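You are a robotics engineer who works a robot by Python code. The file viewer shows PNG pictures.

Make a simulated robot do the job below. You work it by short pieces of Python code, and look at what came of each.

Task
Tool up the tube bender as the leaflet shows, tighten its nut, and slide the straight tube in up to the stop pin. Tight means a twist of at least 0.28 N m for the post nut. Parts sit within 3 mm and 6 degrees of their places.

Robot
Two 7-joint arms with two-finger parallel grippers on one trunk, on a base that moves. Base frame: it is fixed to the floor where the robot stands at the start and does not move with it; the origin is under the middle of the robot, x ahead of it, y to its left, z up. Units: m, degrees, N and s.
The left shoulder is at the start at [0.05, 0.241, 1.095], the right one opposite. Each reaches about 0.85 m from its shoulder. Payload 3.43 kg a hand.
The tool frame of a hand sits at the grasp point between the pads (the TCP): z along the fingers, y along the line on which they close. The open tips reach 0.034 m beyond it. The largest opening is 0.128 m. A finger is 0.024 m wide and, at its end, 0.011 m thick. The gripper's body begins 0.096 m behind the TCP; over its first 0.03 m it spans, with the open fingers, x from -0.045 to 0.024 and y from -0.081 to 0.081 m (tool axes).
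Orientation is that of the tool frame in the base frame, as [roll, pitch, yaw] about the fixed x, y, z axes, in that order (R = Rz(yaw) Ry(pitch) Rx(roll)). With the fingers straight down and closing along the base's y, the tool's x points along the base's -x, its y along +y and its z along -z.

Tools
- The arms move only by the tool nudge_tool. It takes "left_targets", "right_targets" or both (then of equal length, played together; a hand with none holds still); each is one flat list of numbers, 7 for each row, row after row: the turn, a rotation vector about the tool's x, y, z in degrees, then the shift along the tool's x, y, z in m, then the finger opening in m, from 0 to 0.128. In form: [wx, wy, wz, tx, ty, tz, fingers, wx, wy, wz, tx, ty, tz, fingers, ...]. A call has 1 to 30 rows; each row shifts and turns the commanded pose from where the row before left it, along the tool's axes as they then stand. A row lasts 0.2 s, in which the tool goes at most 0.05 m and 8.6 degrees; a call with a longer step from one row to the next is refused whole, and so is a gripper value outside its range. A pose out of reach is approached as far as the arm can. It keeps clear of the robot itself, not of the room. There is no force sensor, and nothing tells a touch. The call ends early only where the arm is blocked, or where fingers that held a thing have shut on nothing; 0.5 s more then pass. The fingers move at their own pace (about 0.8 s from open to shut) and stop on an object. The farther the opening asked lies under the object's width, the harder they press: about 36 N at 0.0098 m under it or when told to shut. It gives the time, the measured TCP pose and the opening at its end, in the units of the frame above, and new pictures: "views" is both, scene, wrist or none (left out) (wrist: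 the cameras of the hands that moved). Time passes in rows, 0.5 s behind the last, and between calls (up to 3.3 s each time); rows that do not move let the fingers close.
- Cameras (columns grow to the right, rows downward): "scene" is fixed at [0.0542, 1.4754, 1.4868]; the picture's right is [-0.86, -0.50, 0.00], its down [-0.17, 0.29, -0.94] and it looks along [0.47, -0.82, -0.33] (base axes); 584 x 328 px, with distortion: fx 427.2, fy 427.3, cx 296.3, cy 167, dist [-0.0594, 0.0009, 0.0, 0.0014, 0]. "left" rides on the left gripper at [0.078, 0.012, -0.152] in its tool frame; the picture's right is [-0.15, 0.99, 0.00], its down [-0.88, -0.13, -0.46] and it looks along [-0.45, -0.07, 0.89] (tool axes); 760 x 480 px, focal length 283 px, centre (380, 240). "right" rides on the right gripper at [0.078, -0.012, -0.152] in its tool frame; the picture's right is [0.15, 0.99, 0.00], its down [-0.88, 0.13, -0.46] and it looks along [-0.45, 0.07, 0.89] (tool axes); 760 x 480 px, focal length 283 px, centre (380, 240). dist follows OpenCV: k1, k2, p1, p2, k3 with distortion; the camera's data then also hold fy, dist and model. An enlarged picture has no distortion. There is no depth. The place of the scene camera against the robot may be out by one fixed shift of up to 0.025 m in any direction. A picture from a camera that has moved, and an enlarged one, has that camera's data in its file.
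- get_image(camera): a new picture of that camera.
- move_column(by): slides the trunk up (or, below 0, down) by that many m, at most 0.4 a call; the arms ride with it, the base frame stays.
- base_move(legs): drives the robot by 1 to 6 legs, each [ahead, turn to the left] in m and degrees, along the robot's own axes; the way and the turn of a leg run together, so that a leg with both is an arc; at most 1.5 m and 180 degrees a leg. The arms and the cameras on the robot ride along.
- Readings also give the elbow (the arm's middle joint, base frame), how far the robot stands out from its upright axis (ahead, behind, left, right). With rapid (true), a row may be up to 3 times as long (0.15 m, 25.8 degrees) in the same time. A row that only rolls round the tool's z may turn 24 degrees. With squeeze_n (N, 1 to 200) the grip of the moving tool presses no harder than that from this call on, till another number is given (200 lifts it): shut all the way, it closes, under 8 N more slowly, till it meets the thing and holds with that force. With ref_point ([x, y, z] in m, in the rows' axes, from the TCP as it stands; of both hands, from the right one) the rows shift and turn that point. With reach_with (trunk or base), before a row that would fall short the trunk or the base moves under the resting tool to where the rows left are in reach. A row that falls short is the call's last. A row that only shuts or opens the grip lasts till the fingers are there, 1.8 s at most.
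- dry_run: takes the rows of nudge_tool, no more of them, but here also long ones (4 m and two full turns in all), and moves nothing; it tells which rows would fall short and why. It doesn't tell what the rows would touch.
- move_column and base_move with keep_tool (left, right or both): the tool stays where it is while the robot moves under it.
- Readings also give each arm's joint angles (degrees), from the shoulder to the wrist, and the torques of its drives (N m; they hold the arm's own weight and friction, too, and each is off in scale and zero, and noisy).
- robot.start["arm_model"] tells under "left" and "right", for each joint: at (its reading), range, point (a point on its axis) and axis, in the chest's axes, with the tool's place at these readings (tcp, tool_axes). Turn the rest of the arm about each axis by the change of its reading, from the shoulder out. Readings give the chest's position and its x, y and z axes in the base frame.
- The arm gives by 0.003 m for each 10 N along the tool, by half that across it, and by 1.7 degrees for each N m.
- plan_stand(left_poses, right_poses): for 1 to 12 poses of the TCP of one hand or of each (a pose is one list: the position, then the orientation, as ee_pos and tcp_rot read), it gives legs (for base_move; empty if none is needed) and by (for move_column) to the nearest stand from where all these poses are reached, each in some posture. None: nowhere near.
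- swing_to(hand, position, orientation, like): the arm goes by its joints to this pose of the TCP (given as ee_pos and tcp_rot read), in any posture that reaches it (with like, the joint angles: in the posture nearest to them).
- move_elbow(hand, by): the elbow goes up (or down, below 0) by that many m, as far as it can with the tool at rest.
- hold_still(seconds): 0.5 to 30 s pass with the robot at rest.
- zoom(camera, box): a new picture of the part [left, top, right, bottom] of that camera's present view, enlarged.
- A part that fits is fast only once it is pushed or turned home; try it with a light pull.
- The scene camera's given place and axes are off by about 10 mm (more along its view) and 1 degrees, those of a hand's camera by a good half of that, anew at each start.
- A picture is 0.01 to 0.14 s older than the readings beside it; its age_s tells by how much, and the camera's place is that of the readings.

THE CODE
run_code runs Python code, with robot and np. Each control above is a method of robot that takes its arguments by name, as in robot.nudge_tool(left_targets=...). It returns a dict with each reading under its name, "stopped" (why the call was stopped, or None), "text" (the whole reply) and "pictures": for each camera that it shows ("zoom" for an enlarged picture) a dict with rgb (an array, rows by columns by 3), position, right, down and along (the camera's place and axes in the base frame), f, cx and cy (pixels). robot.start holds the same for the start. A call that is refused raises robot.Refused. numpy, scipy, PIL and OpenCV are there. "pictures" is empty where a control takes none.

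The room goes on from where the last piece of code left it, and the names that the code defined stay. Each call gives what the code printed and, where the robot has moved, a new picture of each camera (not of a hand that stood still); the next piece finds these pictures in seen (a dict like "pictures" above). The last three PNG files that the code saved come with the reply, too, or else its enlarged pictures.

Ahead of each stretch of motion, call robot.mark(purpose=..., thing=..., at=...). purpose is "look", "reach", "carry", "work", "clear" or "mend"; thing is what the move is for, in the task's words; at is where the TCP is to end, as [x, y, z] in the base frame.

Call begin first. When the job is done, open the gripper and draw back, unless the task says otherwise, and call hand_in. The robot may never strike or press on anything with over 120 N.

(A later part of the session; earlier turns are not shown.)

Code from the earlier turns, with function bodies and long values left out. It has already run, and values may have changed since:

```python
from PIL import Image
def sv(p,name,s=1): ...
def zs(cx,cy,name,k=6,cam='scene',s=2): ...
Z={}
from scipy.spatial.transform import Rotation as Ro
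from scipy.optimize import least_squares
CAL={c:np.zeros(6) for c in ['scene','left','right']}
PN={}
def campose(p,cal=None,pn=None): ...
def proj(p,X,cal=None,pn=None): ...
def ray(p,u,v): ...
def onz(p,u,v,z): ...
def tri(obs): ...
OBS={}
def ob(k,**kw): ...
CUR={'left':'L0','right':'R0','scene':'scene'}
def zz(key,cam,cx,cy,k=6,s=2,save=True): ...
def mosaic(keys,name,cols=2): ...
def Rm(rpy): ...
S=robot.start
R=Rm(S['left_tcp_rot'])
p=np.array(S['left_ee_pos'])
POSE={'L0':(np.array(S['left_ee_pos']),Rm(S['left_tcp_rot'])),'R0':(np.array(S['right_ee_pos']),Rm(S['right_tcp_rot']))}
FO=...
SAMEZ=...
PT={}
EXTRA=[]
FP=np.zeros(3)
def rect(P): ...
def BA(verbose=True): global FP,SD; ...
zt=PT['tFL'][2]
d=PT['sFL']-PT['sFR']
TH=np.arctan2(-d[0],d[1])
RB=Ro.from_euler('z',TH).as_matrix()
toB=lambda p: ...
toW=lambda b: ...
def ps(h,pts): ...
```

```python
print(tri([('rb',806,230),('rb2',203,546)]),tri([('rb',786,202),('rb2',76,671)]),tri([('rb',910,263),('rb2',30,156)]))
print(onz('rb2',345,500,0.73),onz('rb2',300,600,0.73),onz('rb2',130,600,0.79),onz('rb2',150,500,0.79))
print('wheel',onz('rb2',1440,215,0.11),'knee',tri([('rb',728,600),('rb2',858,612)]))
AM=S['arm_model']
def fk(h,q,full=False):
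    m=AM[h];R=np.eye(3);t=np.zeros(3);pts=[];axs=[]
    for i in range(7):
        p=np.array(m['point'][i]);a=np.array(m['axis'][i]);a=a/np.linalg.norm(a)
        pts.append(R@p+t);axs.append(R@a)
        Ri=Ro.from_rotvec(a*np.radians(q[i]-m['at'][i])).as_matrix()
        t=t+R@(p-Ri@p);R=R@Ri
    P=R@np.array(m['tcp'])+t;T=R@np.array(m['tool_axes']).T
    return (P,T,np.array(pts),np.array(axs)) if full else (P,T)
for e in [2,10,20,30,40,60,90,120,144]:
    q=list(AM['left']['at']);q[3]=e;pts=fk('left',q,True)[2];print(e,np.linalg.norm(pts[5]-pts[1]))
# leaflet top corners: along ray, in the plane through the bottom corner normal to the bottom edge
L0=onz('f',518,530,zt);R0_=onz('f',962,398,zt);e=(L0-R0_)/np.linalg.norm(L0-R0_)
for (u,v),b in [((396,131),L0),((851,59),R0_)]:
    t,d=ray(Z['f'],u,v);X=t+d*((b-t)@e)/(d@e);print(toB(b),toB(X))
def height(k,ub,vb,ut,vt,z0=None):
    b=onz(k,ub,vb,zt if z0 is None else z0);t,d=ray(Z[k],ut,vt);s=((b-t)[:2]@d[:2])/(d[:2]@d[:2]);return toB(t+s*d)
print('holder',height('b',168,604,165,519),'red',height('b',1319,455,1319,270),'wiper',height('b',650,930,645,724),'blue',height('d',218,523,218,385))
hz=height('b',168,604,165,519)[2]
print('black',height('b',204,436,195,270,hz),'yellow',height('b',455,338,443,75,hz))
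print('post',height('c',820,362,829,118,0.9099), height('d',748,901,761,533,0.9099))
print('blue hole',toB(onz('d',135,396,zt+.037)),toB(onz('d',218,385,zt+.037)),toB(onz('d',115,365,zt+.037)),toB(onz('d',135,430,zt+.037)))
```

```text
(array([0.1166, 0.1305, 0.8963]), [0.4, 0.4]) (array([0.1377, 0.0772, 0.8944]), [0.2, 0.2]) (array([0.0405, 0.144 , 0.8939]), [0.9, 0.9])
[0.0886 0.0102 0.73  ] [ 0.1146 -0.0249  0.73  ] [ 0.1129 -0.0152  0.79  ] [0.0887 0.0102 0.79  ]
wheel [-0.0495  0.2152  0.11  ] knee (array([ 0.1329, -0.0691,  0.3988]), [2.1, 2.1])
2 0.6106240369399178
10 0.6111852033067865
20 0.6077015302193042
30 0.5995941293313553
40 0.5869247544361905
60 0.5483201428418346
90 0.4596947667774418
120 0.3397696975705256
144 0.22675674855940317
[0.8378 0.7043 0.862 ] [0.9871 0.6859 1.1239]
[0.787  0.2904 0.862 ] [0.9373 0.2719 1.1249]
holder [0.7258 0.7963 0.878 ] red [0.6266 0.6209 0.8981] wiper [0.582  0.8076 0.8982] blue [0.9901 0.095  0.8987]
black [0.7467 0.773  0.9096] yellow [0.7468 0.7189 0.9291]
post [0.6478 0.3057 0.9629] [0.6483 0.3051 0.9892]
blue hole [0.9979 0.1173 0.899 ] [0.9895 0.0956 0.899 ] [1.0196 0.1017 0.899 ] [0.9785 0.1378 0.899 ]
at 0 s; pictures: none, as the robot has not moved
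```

```python
def ony(k,u,v,y):
    t,d=ray(Z[k],u,v);return t+d*(y-t[1])/d[1]
print('waist bottom',ony('rb',910,303,0.14),'pelvis top',ony('rb',1050,450,0.14))
ST=S; NP=[0]
def upd(r,hands=('left','right')):
    global ST; ST=r; NP[0]+=1
    for h in ('left','right'):
        p=np.array(r[h+'_ee_pos']);R=Rm(r[h+'_tcp_rot'])
        pid=h[0].upper()+str(NP[0]);CUR[h]=pid;POSE[pid]=(p,R)
    if r['stopped']: print('STOPPED',r['stopped'])
R0=np.diag([-1.,1,-1])
def Rt(yaw,tilt=0):
    # tool orientation in world: yaw in bench frame; tilt leans the fingers away from the camera side
    return RB@Ro.from_euler('z',yaw,degrees=True).as_matrix()@Ro.from_euler('y',-tilt,degrees=True).as_matrix()@R0
def ypr(R):
    e=Ro.from_matrix(RB.T@R@R0).as_euler('ZYX',degrees=True);return np.array([e[0],-e[1],e[2]])
def show(hs=('left','right')):
    r=ST
    for h in hs:
        print(h,'B',toB(r[h+'_ee_pos']),'ytr',ypr(Rm(r[h+'_tcp_rot'])).round(1),'gap',r[h+'_finger_gap'],'q',r[h+'_joint angles'],'tq',r[h+'_joint torques'],'elb',toB(r[h+'_elbow']).round(3))
    b=r['robot x, y, heading'];print('t',r['time_s'],'base',toB([b[0],b[1],0])[:2],round(b[2]-np.degrees(TH),2),'chest',r['chest position'][2])
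robot.mark(purpose='reach',thing='stop pin',at=list(toW([0.747,0.719,0.94])))
upd(robot.move_column(by=0.07))
tx,ty=0.245,0.42
h1=np.degrees(np.arctan2(ty,tx))
r=robot.base_move(legs=[[0,h1+np.degrees(TH)],[float(np.hypot(tx,ty)),0],[0,-15-h1]]);upd(r);print(r['text']);show()
```

```text
waist bottom [0.0357 0.14   0.8585] pelvis top [-0.0757  0.14    0.7643]
STOPPED stopped in leg 2: the robot was blocked (the scanner: something stands in the base's way); the commanded pose is now the measured one
time_s: 10.7
left_ee_pos: [0.0686, 0.8733, 1.2341]
left_tcp_rot: [-180.0, 0.0, -134.8]
left_finger_gap: 0.1283
left_joint angles: [23.9, 129.5, -9.8, 81.3, 124.9, -111.4, -14.0]
left_joint torques: [2.41, 10.49, 4.37, -3.16, -0.05, 0.01, 0.04]
left_elbow: [-0.0563, 0.6313, 1.3507]
right_ee_pos: [0.5765, 0.539, 1.2059]
right_tcp_rot: [-179.9, 0.0, -134.7]
right_finger_gap: 0.128
right_joint angles: [123.2, 15.4, -79.9, 86.2, 122.4, -108.9, 79.3]
right_joint torques: [10.2, 1.21, 4.95, -3.14, 0.04, 0.04, -0.06]
right_elbow: [0.7225, 0.2992, 1.3343]
trunk travel left (down, up): [-0.336, 0.065]
robot x, y, heading: [0.2928, 0.3005, 45.5]
stands out: [0.416, 0.28, 0.646, 0.367]
chest position: [0.2921, 0.2976, 1.1646]
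chest axes: [[0.7033, 0.7109, 0.0], [-0.7109, 0.7033, 0.0], [0.0, 0.0, 1.0]]
stopped in leg 2: the robot was blocked (the scanner: something stands in the base's way); the commanded pose is now the measured one
left B [-0.12    0.8677  1.2341] ytr [57.6 -0.  -0. ] gap 0.1283 q [23.9, 129.5, -9.8, 81.3, 124.9, -111.4, -14.0] tq [2.41, 10.49, 4.37, -3.16, -0.05, 0.01, 0.04] elb [-0.19   0.605  1.351]
right B [0.4477 0.65   1.2059] ytr [57.7 -0.  -0.1] gap 0.128 q [123.2, 15.4, -79.9, 86.2, 122.4, -108.9, 79.3] tq [10.2, 1.21, 4.95, -3.14, 0.04, 0.04, -0.06] elb [0.642 0.447 1.334]
t 10.7 base [0.2216 0.3562] 57.87 chest 1.1646
at 11 s; pictures: scene, right, left
```

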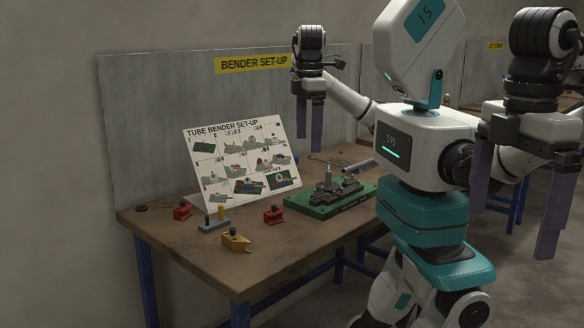

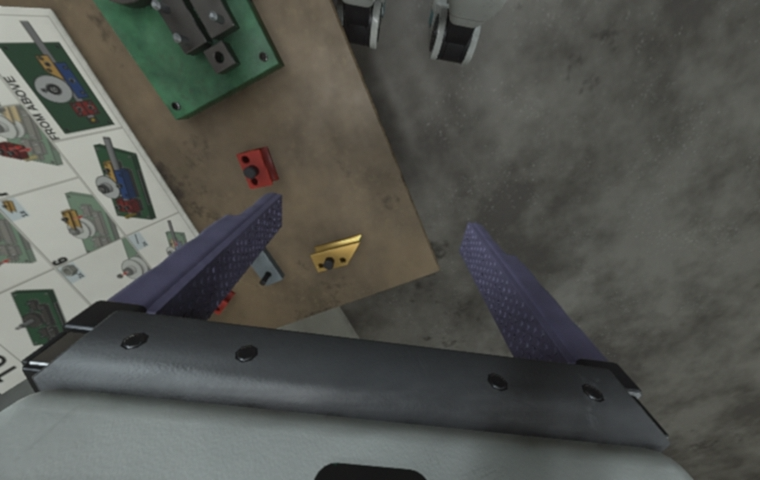

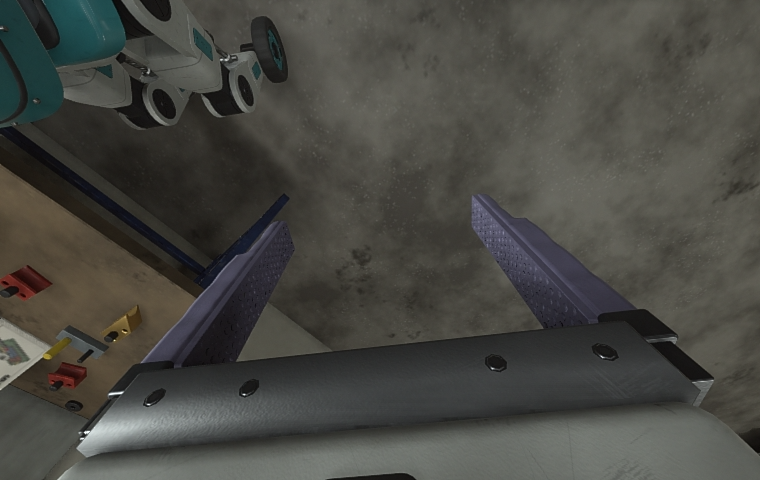

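```python
zz('rb4','scene',430,235,2.5,2)
zz('g1','right',222,62,4,1,False);zz('g2','right',258,168,6,1,False);zz('g3','right',305,262,6,1,False);zz('g4','right',420,262,6,1,False);mosaic(['g1','g2','g3','g4'],'m.png')
zz('g5','left',85,358,4.5,2)
```

```text
at 11 s; pictures: rb4.png, m.png, g5.png
```

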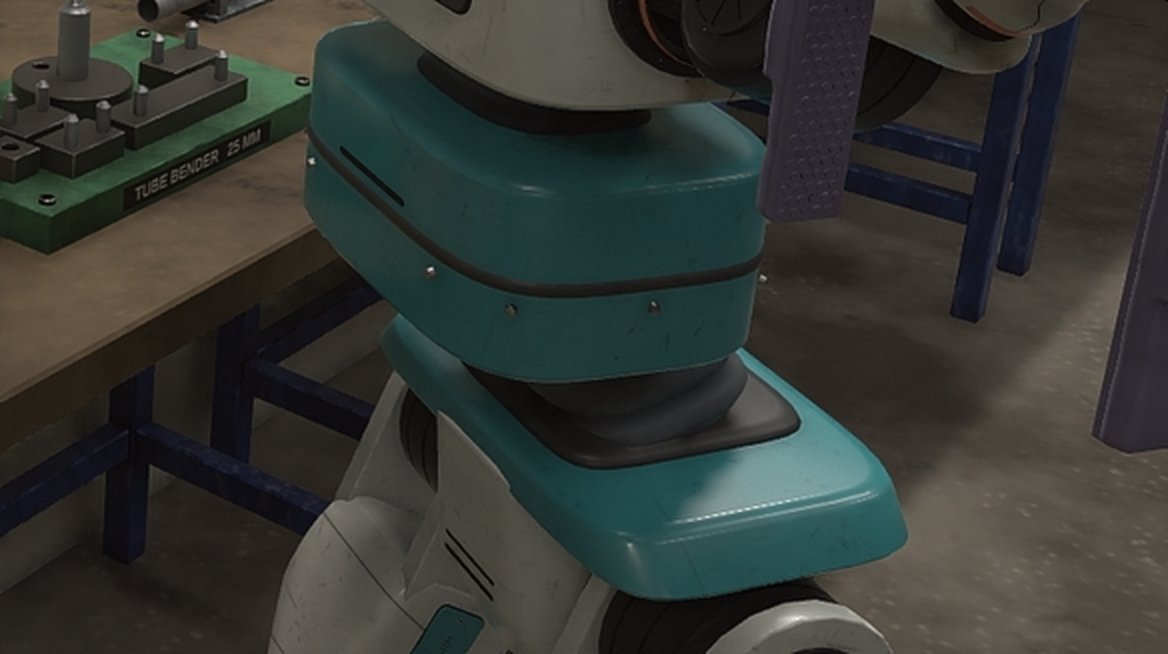

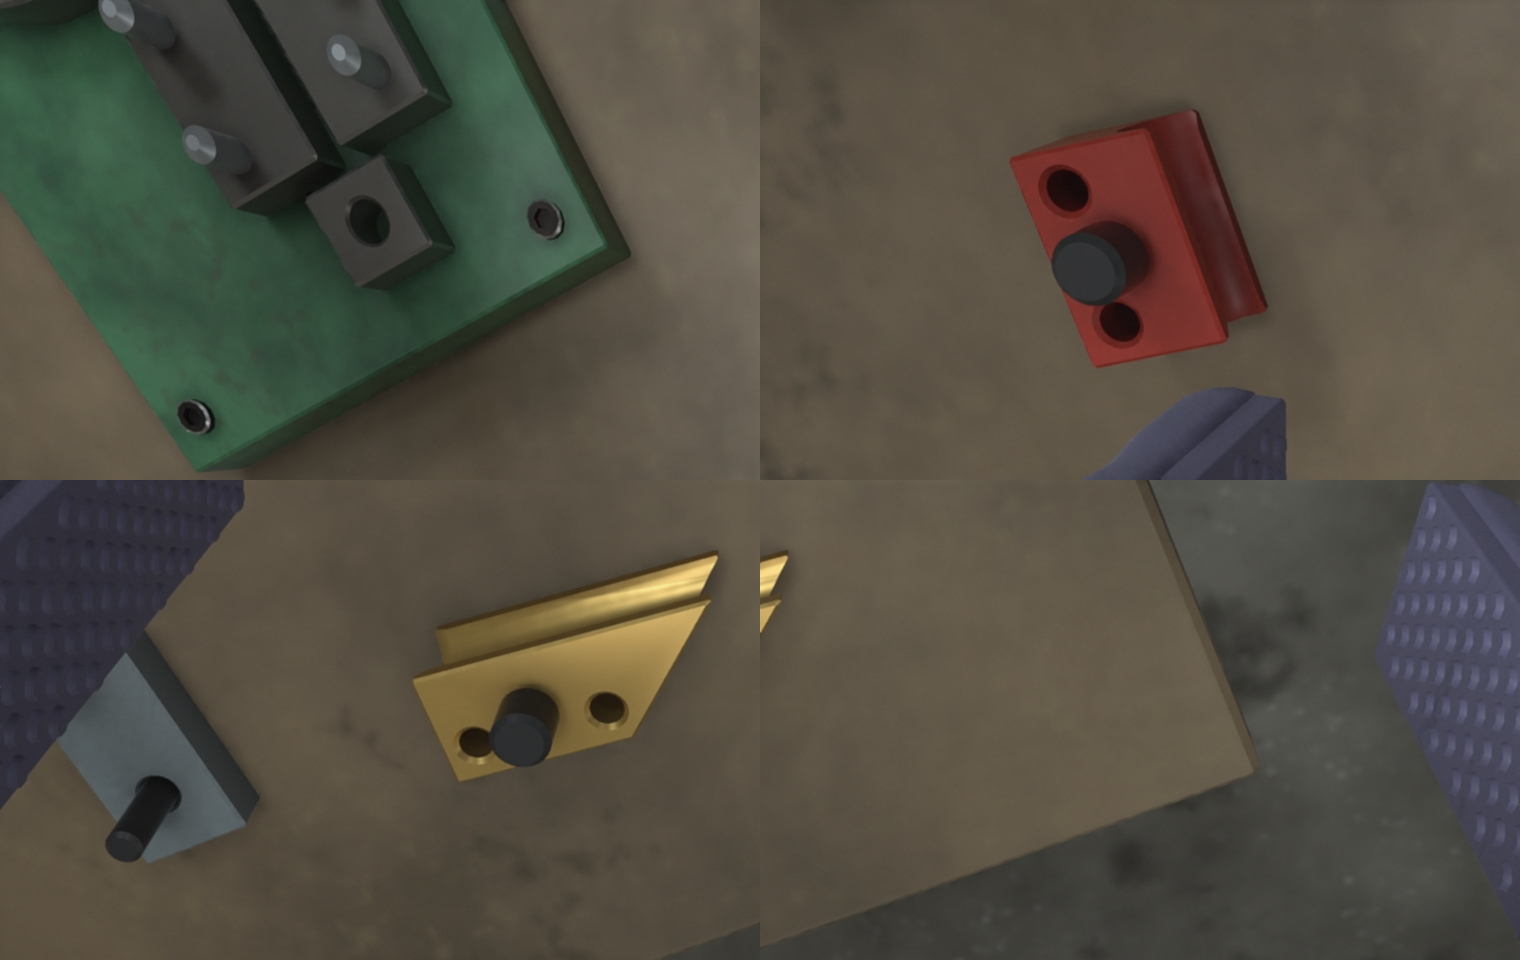

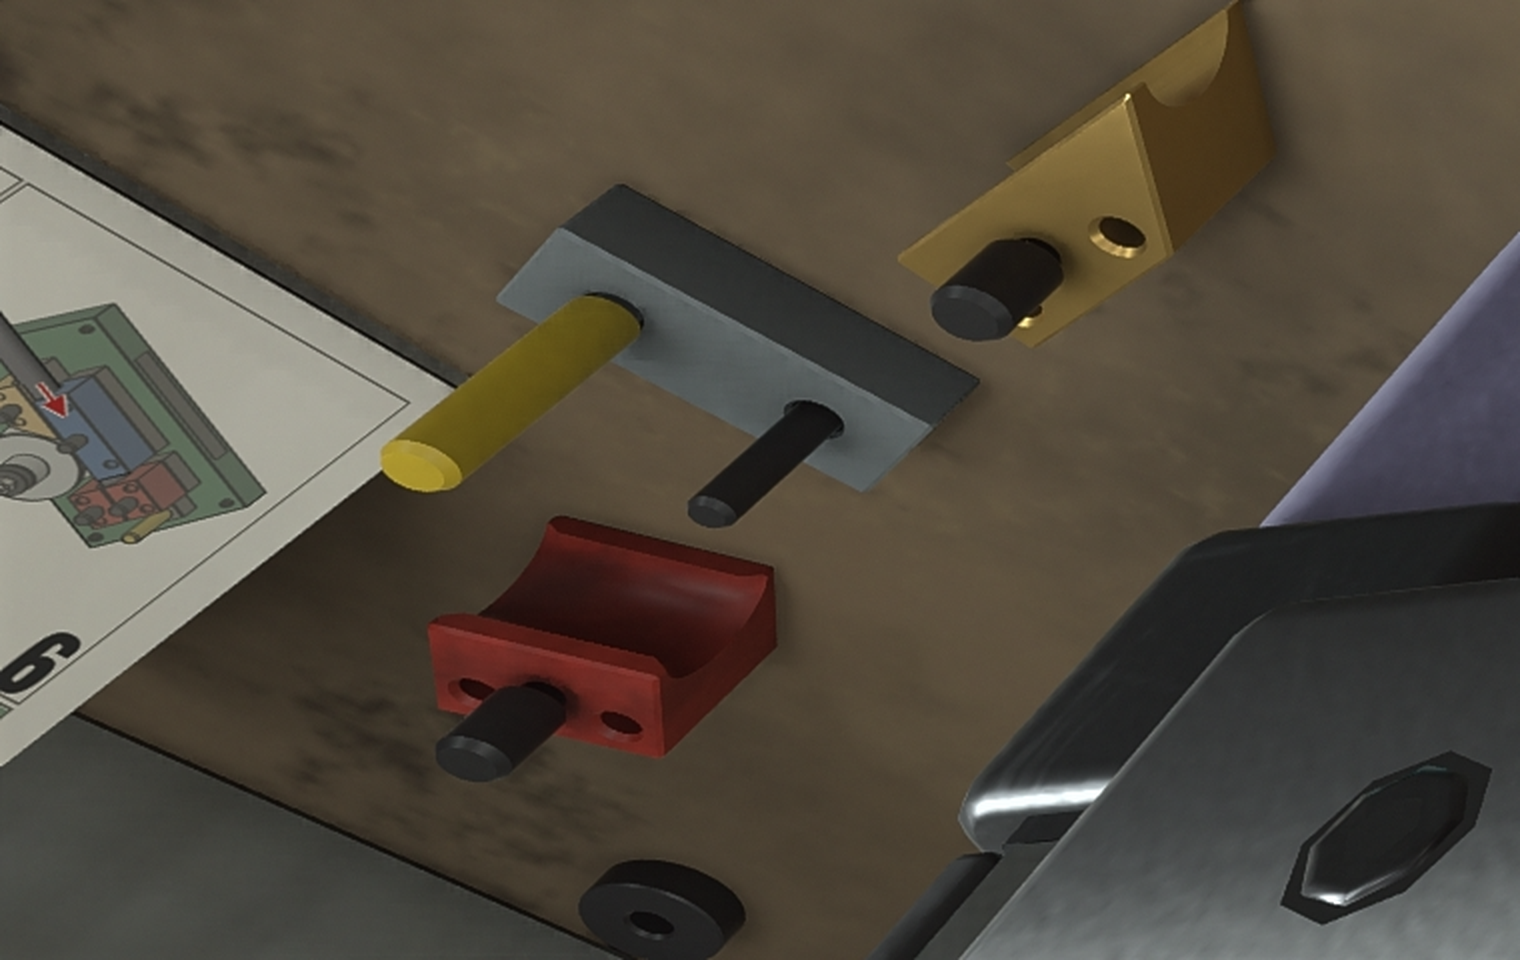

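```python
ob('g1',sFL=(542,219),sBL=(191,416),fL=(339,51),kL=(192,142),kR=(109,10),hstop=(367,220),pFL=(606,246))
ob('g2',r1k=(324,266),r1hR=(304,190),r1hL=(357,324))
ob('g3',wk=(520,261),whT=(607,230),whB=(476,265),btop=(123,368),wtip=(711,120))
ob('g4',tFL=(497,290))
ob('g5',ytop=(416,469),btop=(709,513),wk=(967,317),whT=(1117,236),r2k=(470,761),r2hL=(621,722),wash=(652,925),wtip=(1129,94))
ob('b',ytop=(443,72),btop=(195,267),wk=(654,492),whT=(692,683),whB=(544,581),r1k=(1397,78),r1hL=(1288,197),r1hR=(1463,153),wtip=(989,740))
ob('a',r2k=(1068,287),r2hL=(983,427),wash=(336,404))
OBS['tFL']=[o for o in OBS['tFL'] if o[0]!='f']
BA()
def pp(*ns):
    for n in ns: print(n,toB(PT[n]),(SD[n]*1000).round(1))
pp(*PT);print(PN)
```

```text
cost 20.6 n 88 FP [-0.0001  0.0014 -0.0001]
scene [ 0.57 -0.26 -0.91] [-5.6 13.7 -0.6] sd [0.09 0.11 0.09] [1.8 1.7 3. ]
left [-0.11  0.44  0.01] [-1.1 -3.5 -0.3] sd [0.13 0.09 0.09] [0.4 0.6 1.4]
right [ 0.99  0.11 -0.41] [ 3.1 -0.4 -0.1] sd [0.18 0.17 0.11] [0.7 0.8 1.3]
[('fl1', 'fing', array([ 1. , -4.9]))]
sFR [0.5404 0.154  0.8944] [1.3 0.9 1.6]
sFL [0.5402 0.4635 0.8944] [1.3 0.9 1.6]
sBL [0.6943 0.4636 0.8944] [1.7 1.1 1.6]
sBR [0.6945 0.1541 0.8943] [1.8 1.1 1.6]
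bR [0.5622 0.2339 0.9327] [1.2 1.  1.5]
bL [0.5621 0.3341 0.9328] [1.2 1.2 1.5]
wR [0.6178 0.195  0.9327] [1.5 1.  1.5]
wL [0.6178 0.2393 0.9327] [1.5 1.3 1.5]
fR [0.562  0.3771 0.9327] [1.3 1.1 1.5]
fL [0.5619 0.4128 0.9327] [1.3 1.  1.5]
kR [0.6178 0.3771 0.9327] [1.4 1.1 1.5]
kL [0.6178 0.4128 0.9327] [1.4 1.1 1.5]
hstop [0.5901 0.4441 0.9104] [1.4 1.1 1.5]
hdrive [0.6766 0.3076 0.9104] [1.8 1.9 1.5]
pFL [0.5253 0.4782 0.8902] [1.3 0.8 1.5]
padFR [0.5506 0.215  0.9103] [1.3 1.  1.5]
pFR [0.5255 0.1398 0.8901] [1.3 0.9 1.5]
pFRb [0.5254 0.1395 0.8624] [1.4 1.  1.6]
hub [ 0.5639 -0.0893  0.9192] [2.1 3.3 2.2]
dhole [ 0.5773 -0.0608  0.8991] [1.8 1.3 1.8]
tFL [0.4255 0.9141 0.8624] [1.5 1.4 1.6]
r1k [0.6388 0.5888 0.9203] [1.6 1.  1.6]
r1hR [0.6419 0.5698 0.8988] [1.6 1.  1.7]
r1hL [0.6501 0.6057 0.899 ] [1.6 1.1 1.7]
wk [0.6048 0.7858 0.9211] [1.5 1.1 1.6]
whT [0.5838 0.7963 0.8995] [1.5 1.1 1.6]
whB [0.6273 0.7912 0.8994] [1.7 1.2 1.6]
btop [0.7432 0.7749 0.9109] [2.  1.3 1.8]
wtip [0.5379 0.7749 0.8986] [1.4 1.1 1.5]
ytop [0.7432 0.7211 0.9308] [2.1 1.5 1.8]
r2k [0.8744 0.7768 0.9208] [2.7 1.7 2.1]
r2hL [0.8744 0.7965 0.8987] [2.8 1.7 2.1]
wash [1.0267 0.8457 0.8713] [3.7 1.9 2.5]
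{'L0': array([-0.0004, -0.0005,  0.0006,  0.0002,  0.    ,  0.0001]), 'R0': array([ 0.0001,  0.0002,  0.    , -0.0001,  0.    , -0.    ]), 'L2': array([ 0.    ,  0.0006, -0.0004, -0.    , -0.0001, -0.0001]), 'R2': array([-0.0001, -0.0001,  0.0001,  0.    ,  0.    ,  0.0001])}
at 11 s; pictures: none, as the robot has not moved
```

```python
r=robot.base_move(legs=[[0,-77.5]]);upd(r);show()
```

```text
left B [0.6458 0.8037 1.2351] ytr [-19.4   0.1  -0. ] gap 0.1283 q [23.9, 129.5, -9.8, 81.2, 124.8, -111.4, -14.0] tq [3.26, 10.04, 4.51, -2.62, -0.07, 0.04, 0.03] elb [0.373 0.812 1.352]
right B [0.5596 0.1992 1.206 ] ytr [-19.4  -0.    0. ] gap 0.128 q [123.1, 15.5, -79.8, 86.4, 122.4, -108.9, 79.4] tq [10.42, 1.03, 4.99, -3.32, 0.04, -0.01, -0.04] elb [ 0.406 -0.036  1.334]
t 14.6 base [0.2221 0.3542] -19.43 chest 1.1646
at 15 s; pictures: scene, right, left
```

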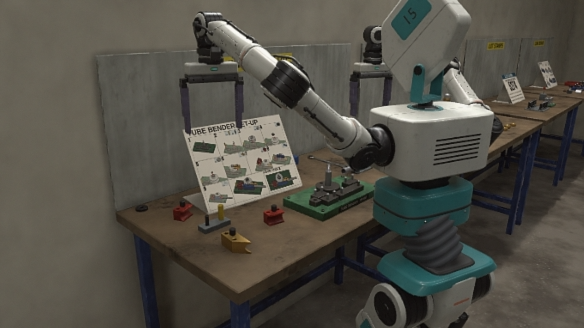

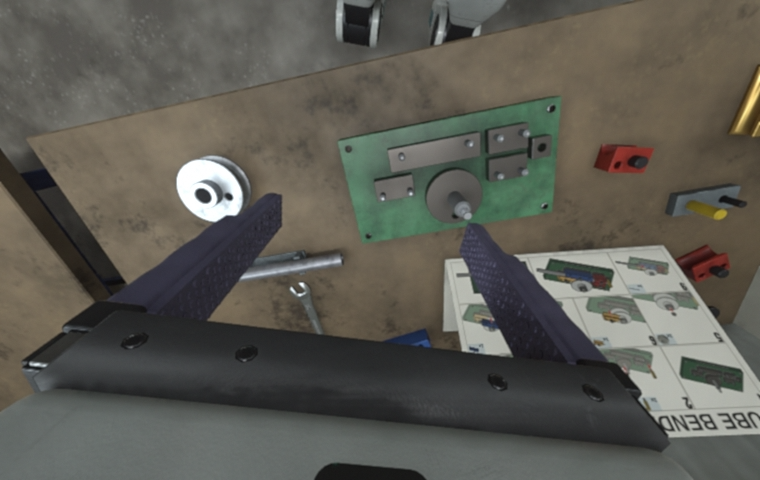

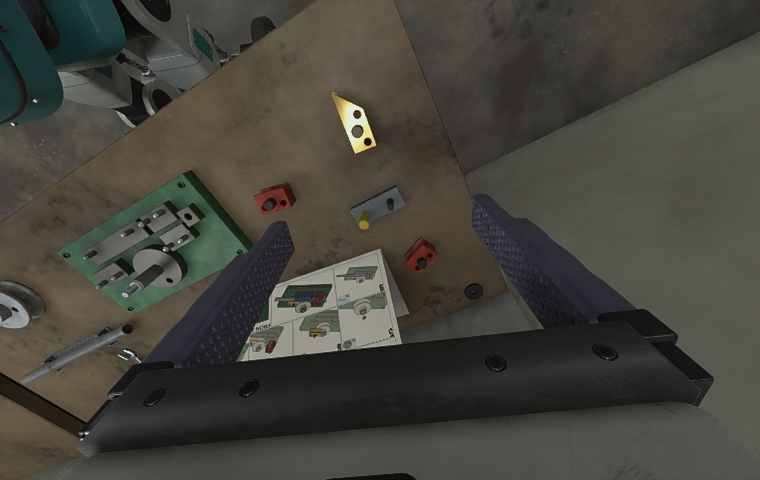

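```python
zz('h1','right',450,170,3.1,2)
zz('h2','left',152,242,3.2,2)
zz('h3','left',380,225,5,1,False);zz('h4','left',447,270,6,1,False);zz('h5','left',355,125,6,1,False);zz('h6','right',213,188,6,1,False);mosaic(['h3','h4','h5','h6'],'m.png')
```

```text
at 15 s; pictures: h1.png, h2.png, m.png
```

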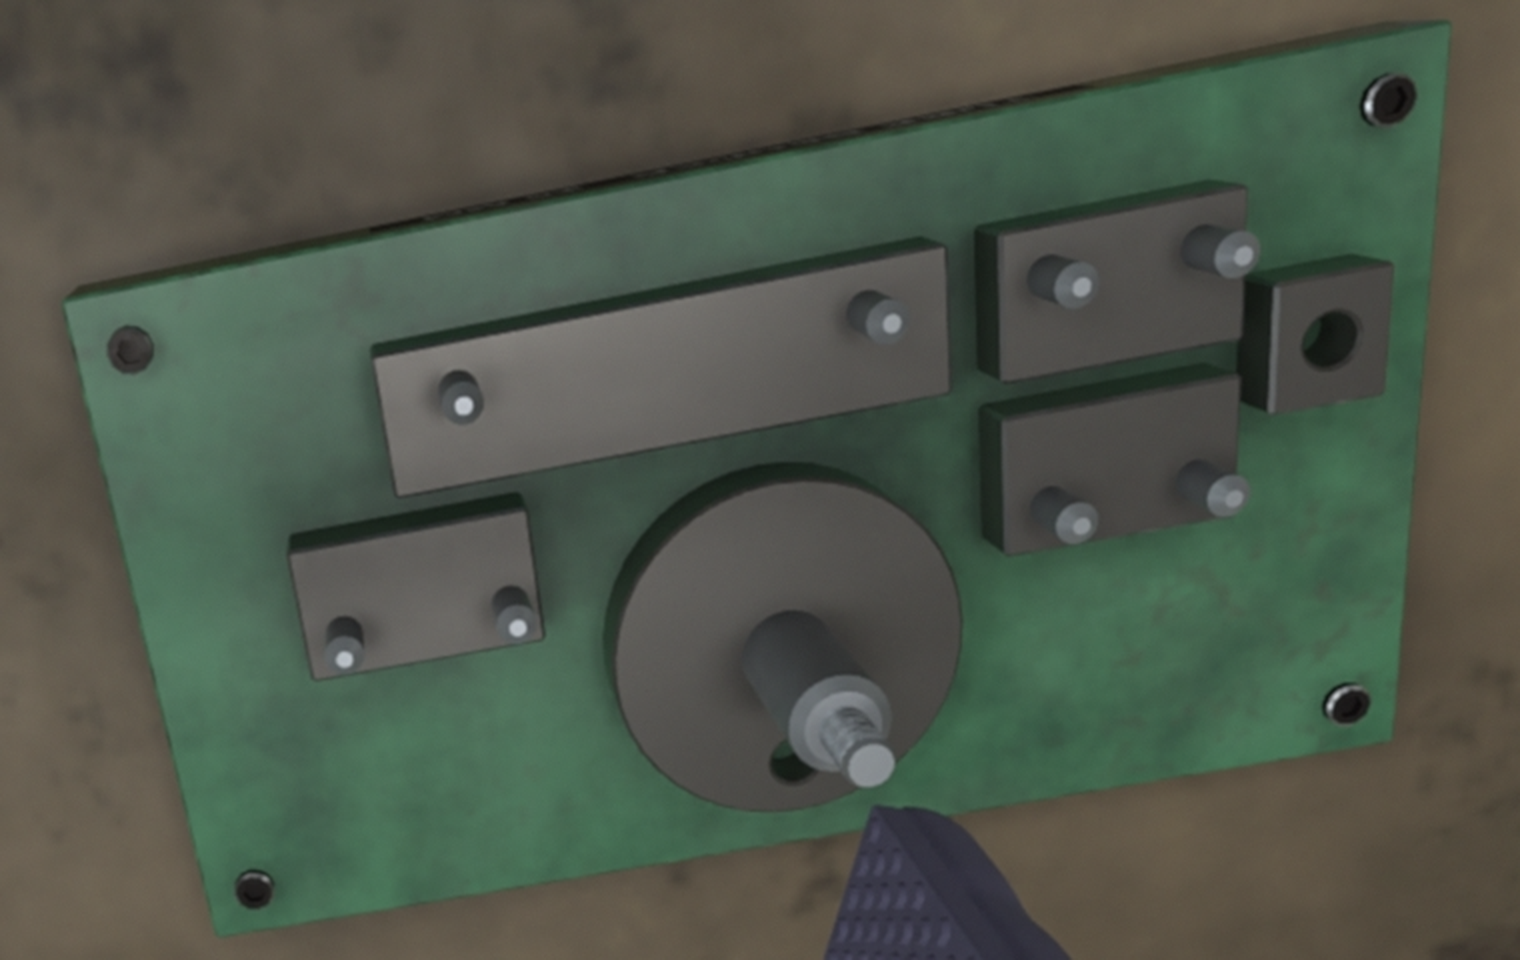

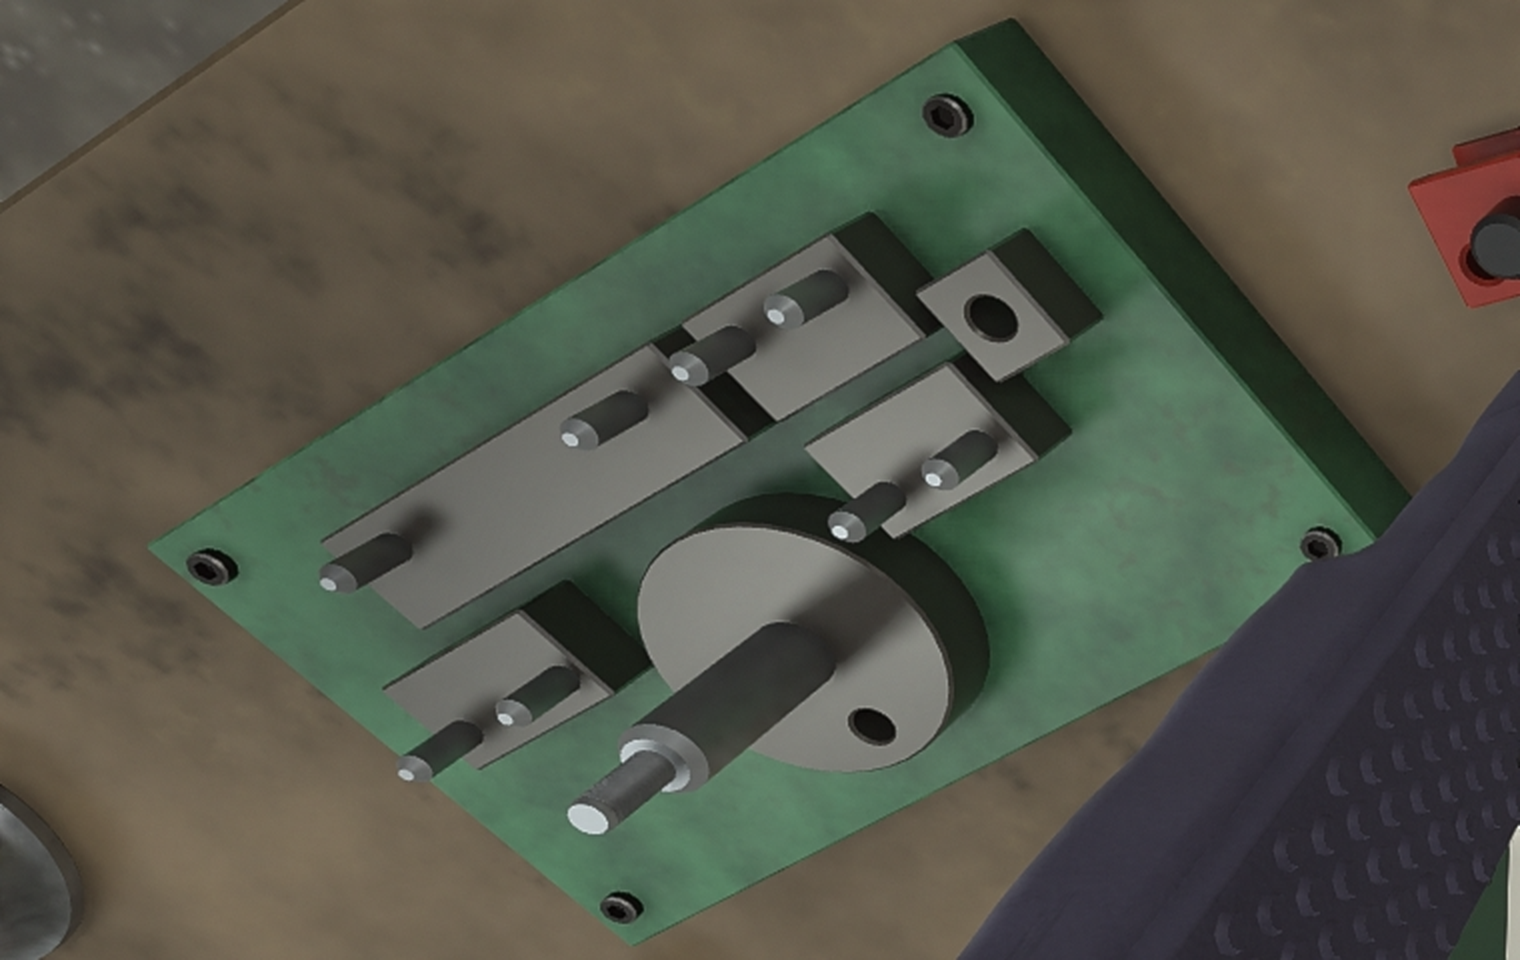

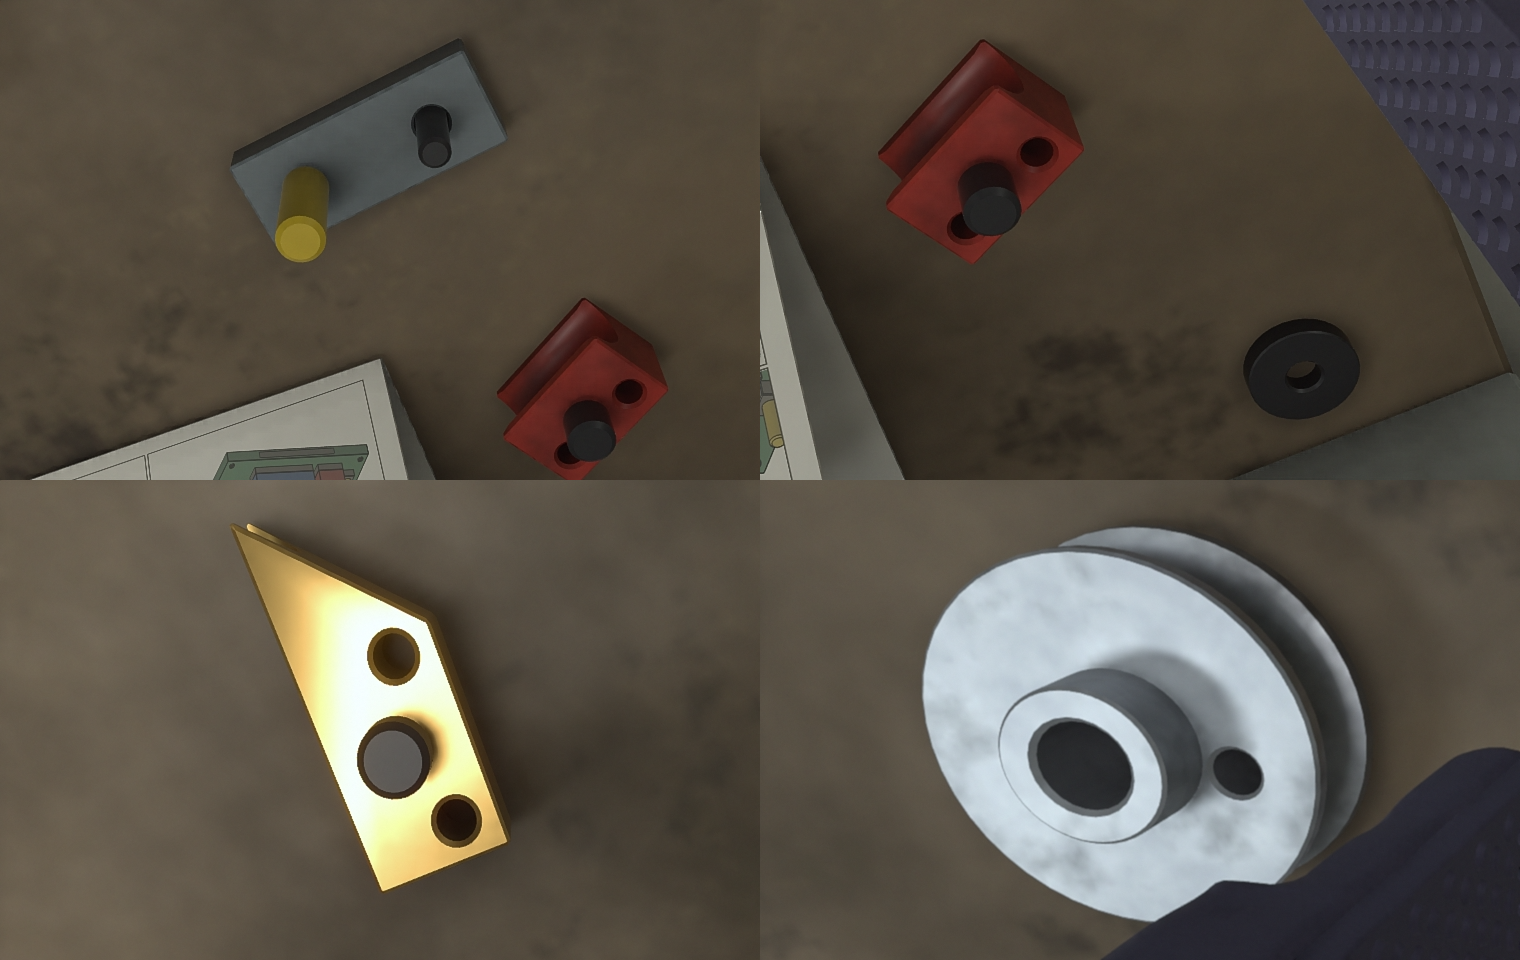

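```python
ob('h1',sFR=(130,350),sFL=(1392,100),sBL=(1350,705),sBR=(254,891),bR=(464,405),bL=(892,323),wR=(344,659),wL=(518,627),fR=(1082,286),fL=(1243,256),kR=(1082,526),kL=(1234,498),hstop=(1331,339),hdrive=(795,762),stud=(871,765))
ob('h2',sFR=(207,569),sFL=(943,117),sBL=(1318,548),sBR=(618,909),bR=(328,583),bL=(570,439),wR=(406,773),wL=(505,718),fR=(680,373),fL=(775,316),kR=(839,531),kL=(933,479),hstop=(991,318),hdrive=(872,726),stud=(587,819))
ob('d',stud=(761,533))
ob('h3',ytop=(300,240),btop=(435,153))
ob('h4',r2k=(232,212),r2hL=(278,152),wash=(543,376))
ob('h5',wk=(392,281),whT=(393,176),whB=(456,340))
ob('h6',hub=(321,286),dhole=(476,293))
SAMEZ.append(['r1hR','r1hL','whT','whB','r2hL']);SAMEZ.append(['r1k','r2k','wk'])
BA();pp(*PT);print(PN)
def dia(k,a,b,z): return round(1000*np.linalg.norm(onz(k,*a,z)-onz(k,*b,z)),1)
print('yellow',dia('h3',(275,238),(326,238),.928),'black',dia('h3',(418,151),(452,151),.908),'washer',dia('h4',(486,376),(600,374),.871),dia('h4',(525,376),(561,376),.871),'knob',dia('h5',(357,281),(429,281),.919),'hub',dia('h6',(240,266),(405,300),.918),'hstop',dia('h2',(967,312),(1017,324),.91),'hdrive',dia('h2',(850,720),(894,732),.91),'stud',dia('h1',(845,762),(895,762),.988),'post',dia('h1',(790,725),(890,720),.96),'dowel',dia('h1',(441,402),(484,402),.929))
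```

```text
cost 30.8 n 173 FP [-0.0001  0.001  -0.0001]
scene [ 0.54 -0.33 -0.92] [-5.7 13.3 -5.5] sd [0.06 0.06 0.05] [1.3 1.3 1.3]
left [-0.19  0.45 -0.03] [-1.2 -3.9  0.9] sd [0.09 0.06 0.06] [0.3 0.5 1.1]
right [ 0.83 -0.05 -0.43] [ 3.8 -0.9  1. ] sd [0.09 0.09 0.06] [0.4 0.5 1.1]
[('fl1', 'fing', array([ 1. , -4.8]))]
sFR [0.5417 0.154  0.8933] [0.5 0.5 1.1]
sFL [0.5414 0.4642 0.8933] [0.5 0.5 1.1]
sBL [0.6963 0.4643 0.8933] [0.6 0.6 1.1]
sBR [0.6966 0.1541 0.8932] [0.6 0.6 1.1]
bR [0.5635 0.234  0.9317] [0.5 0.5 1.1]
bL [0.5635 0.3342 0.9317] [0.5 0.5 1.1]
wR [0.6195 0.1951 0.9317] [0.5 0.5 1.1]
wL [0.6195 0.2392 0.9317] [0.5 0.6 1.1]
fR [0.5634 0.3773 0.9317] [0.5 0.5 1.1]
fL [0.5634 0.4132 0.9317] [0.5 0.5 1.1]
kR [0.6194 0.3773 0.9317] [0.5 0.5 1.1]
kL [0.6194 0.4132 0.9317] [0.5 0.5 1.1]
hstop [0.5914 0.4451 0.9095] [0.5 0.5 1.1]
hdrive [0.6778 0.3089 0.9095] [0.6 0.7 1.1]
pFL [0.5266 0.4788 0.889 ] [0.6 0.6 1.1]
padFR [0.5519 0.215  0.9094] [0.6 0.6 1.1]
pFR [0.5269 0.1397 0.889 ] [0.6 0.6 1.1]
pFRb [0.5269 0.1394 0.8613] [0.6 0.6 1.2]
hub [ 0.565  -0.089   0.9185] [0.7 1.2 1.3]
dhole [ 0.579  -0.0612  0.898 ] [0.7 0.8 1.2]
tFL [0.427  0.9151 0.8612] [1.  0.9 1.2]
r1k [0.6405 0.5898 0.9195] [0.7 0.6 1.2]
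r1hR [0.6437 0.5707 0.8977] [0.7 0.6 1.1]
r1hL [0.6521 0.6066 0.8977] [0.7 0.6 1.2]
wk [0.6069 0.7872 0.9195] [0.6 0.5 1.2]
whT [0.5859 0.7976 0.8978] [0.6 0.5 1.1]
whB [0.6295 0.7926 0.8978] [0.7 0.6 1.2]
btop [0.7459 0.7765 0.9094] [0.8 0.6 1.2]
wtip [0.5395 0.7762 0.8972] [0.7 0.6 1.1]
ytop [0.7456 0.7227 0.9295] [0.9 0.7 1.3]
r2k [0.8773 0.7787 0.9195] [1.  0.8 1.2]
r2hL [0.8768 0.7987 0.8977] [1.  0.7 1.2]
wash [1.0316 0.8475 0.8692] [1.6 1.  1.6]
stud [0.6466 0.3091 0.9903] [0.5 0.6 1.2]
{'L0': array([-0.0002, -0.0005,  0.0004,  0.0001,  0.0002,  0.0002]), 'R0': array([ 0.0002,  0.0005,  0.    , -0.0003,  0.    , -0.0001]), 'L2': array([ 0.0001,  0.0007,  0.    , -0.    , -0.    , -0.0001]), 'R2': array([-0.0005, -0.0004,  0.0006,  0.0002, -0.    ,  0.0002]), 'L3': array([-0.0003,  0.0001, -0.0002, -0.0002, -0.0003, -0.0001]), 'R3': array([ 0.0001, -0.0007, -0.0005,  0.0005,  0.    ,  0.0001])}
yellow 18.0 black 12.2 washer 42.9 13.6 knob 18.5 hub 42.8 hstop 13.4 hdrive 13.1 stud 11.2 post 23.7 dowel 10.2
at 15 s; pictures: none, as the robot has not moved
```

```python
from scipy.spatial.transform import Slerp
CMD={};GR={'left':0.128,'right':0.128}
def meas(h): return np.array(ST[h+'_ee_pos']),Rm(ST[h+'_tcp_rot'])
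def plan(h,wps,v=0.04,w=7.5,fresh=True,blend=0.03,start=None,ease=True):
    # wps: list of (pos in bench frame, R or None, grip or None)
    p0,Ra=start if start is not None else (meas(h) if fresh or h not in CMD else CMD[h])
    P=[p0];Rs=[Ra];G=[GR[h]]
    for p,R,g in wps:
        P.append(toW(p));Rs.append(Rs[-1] if R is None else R);G.append(G[-1] if g is None else g)
    P=np.array(P);n=len(P)-1;M=200
    s=np.linspace(0,n,n*M+1);X=np.stack([np.interp(s,range(n+1),P[:,i]) for i in range(3)],1)
    L=np.linalg.norm(np.diff(P,axis=0),axis=1)
    for i in range(1,n):
        b=min(blend,L[i-1]*0.45,L[i]*0.45)
        if b<1e-4: continue
        A=P[i]+(P[i-1]-P[i])*b/L[i-1];B=P[i]+(P[i+1]-P[i])*b/L[i]
        dd=np.where(s<i,(s-i)*L[i-1],(s-i)*L[i]);m=(np.abs(dd)<b)&(np.abs(s-i)<0.5);t=((dd[m]+b)/(2*b))[:,None]
        X[m]=(1-t)**2*A+2*t*(1-t)*P[i]+t**2*B
    sl=Slerp(range(n+1),Ro.from_matrix(np.array(Rs)));Q=sl(s)
    c=np.maximum(np.linalg.norm(np.diff(X,axis=0),axis=1)/v,np.degrees((Q[:-1].inv()*Q[1:]).magnitude())/w)+1e-9
    C=np.r_[0,np.cumsum(c)]
    N=1
    while True:
        i=np.arange(N);pr=np.minimum(1,np.minimum((i+1)/2.5,(N-i)/3.0)) if ease else np.ones(N)
        if pr.sum()>=C[-1]: break
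        N+=1
    sk=np.clip(np.interp(np.cumsum(pr)/pr.sum()*C[-1],C,s),0,n)
    rows=[];pp_,Rp=p0,Ra;poses=[]
    for u in sk:
        p=np.array([np.interp(u,s,X[:,i]) for i in range(3)]);R=sl(u).as_matrix()
        rows.append(list(np.degrees(Ro.from_matrix(Rp.T@R).as_rotvec()))+list(Rp.T@(p-pp_))+[float(np.clip(np.interp(u,range(n+1),G),0,0.128))]);pp_,Rp=p,R;poses.append((p,R))
    return rows,poses
def go(h,wps,dry=False,quiet=False,squeeze=None,**kw):
    rows,poses=plan(h,wps,**kw)
    if dry:
        print(len(rows),robot.dry_run(**{h+'_targets':[float(x) for r in rows[:30] for x in r]})['text']);return
    for i in range(0,len(rows),30):
        ex={} if squeeze is None else {'squeeze_n':squeeze}
        r=robot.nudge_tool(**{h+'_targets':[float(x) for r in rows[i:i+30] for x in r]},**ex);upd(r)
        j=min(i+30,len(rows))-1;CMD[h]=poses[j];GR[h]=rows[j][6]
        if r['stopped']: CMD.pop(h);show([h]);raise RuntimeError(r['stopped'])
    if not quiet: print('rows',len(rows),'err mm',(toB(meas(h)[0]-CMD[h][0])*1000).round(1));show([h])
    return r
def grip(h,g,squeeze=None):
    ex={} if squeeze is None else {'squeeze_n':squeeze}
    r=robot.nudge_tool(**{h+'_targets':[0,0,0,0,0,0,g]},**ex);upd(r);GR[h]=g;print('gap',r[h+'_finger_gap'],toB(r[h+'_ee_pos']));return r
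def mark(p,t,b): robot.mark(purpose=p,thing=t,at=[float(x) for x in toW(b)])
def B(n,z=None):
    b=toB(PT[n]);
    if z is not None: b[2]=z
    return b
def px(cam,b):
    p=dict(robot.get_image(camera=cam)['pictures'][cam]);p.update(cam=cam,s=1,pid=CUR[cam]);return proj(p,toW(b))
def za(key,cam,b,k=4,s=1,save=False):
    u,v=px(cam,b);return zz(key,cam,float(u),float(v),k,s,save)
go('right',[(B('hub',1.0),Rt(25),0.075)],dry=True)
go('left',[(B('ytop',0.99),Rt(-15),0.045)],dry=True)
mark('reach','bend die',B('hub',1.0));r=go('right',[(B('hub',1.0),Rt(25),0.075)])
mark('reach','stop pin',B('ytop',0.9415));r=go('left',[(B('ytop',0.99),Rt(-15),0.045)]);print(r['text'][-300:])
za('i1','left',B('ytop',0.935),3,2,True);za('i2','right',B('hub',0.925),2.6,2,True)
print(proj(Z['i1'],PT['ytop']),proj(Z['i2'],PT['hub']))
```

```text
11 every row is in reach
9 every row is in reach
rows 11 err mm [ 2.1 -2.2 -1.7]
right B [ 0.5671 -0.0912  0.9983] ytr [25.  -0.1 -0. ] gap 0.0739 q [103.3, 55.8, -95.3, 97.3, 98.1, -94.9, -2.9] tq [11.05, -1.98, 5.96, -0.74, -0.06, -0.06, -0.02] elb [ 0.281 -0.182  1.205]
t 17.3 base [0.2221 0.3541] -19.53 chest 1.1642
rows 9 err mm [ 0.7 -1.3  1.4]
left B [0.7463 0.7214 0.9914] ytr [-15.1  -0.1  -0.1] gap 0.0454 q [-4.2, 115.7, -8.1, 97.5, 114.6, -75.4, 7.8] tq [7.66, 10.99, 5.03, -2.31, -0.11, 0.11, 0.06] elb [0.47  0.817 1.295]
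t 19.6 base [0.2221 0.3542] -19.53 chest 1.1657
a turn about the tool's z of: [180.0, -190.0]
trunk travel left (down, up): [-0.336, 0.065]
robot x, y, heading: [0.2928, 0.2984, -31.9]
stands out: [0.536, 0.28, 0.589, 0.55]
chest position: [0.2919, 0.2982, 1.1657]
chest axes: [[0.8494, -0.5278, 0.0], [0.5278, 0.8494, -0.0001], [0.0, 0.0001, 1.0]]
[759.7461 465.1655] [760.345  467.0229]
at 20 s; pictures: scene, right, left, i1.png, i2.png
```

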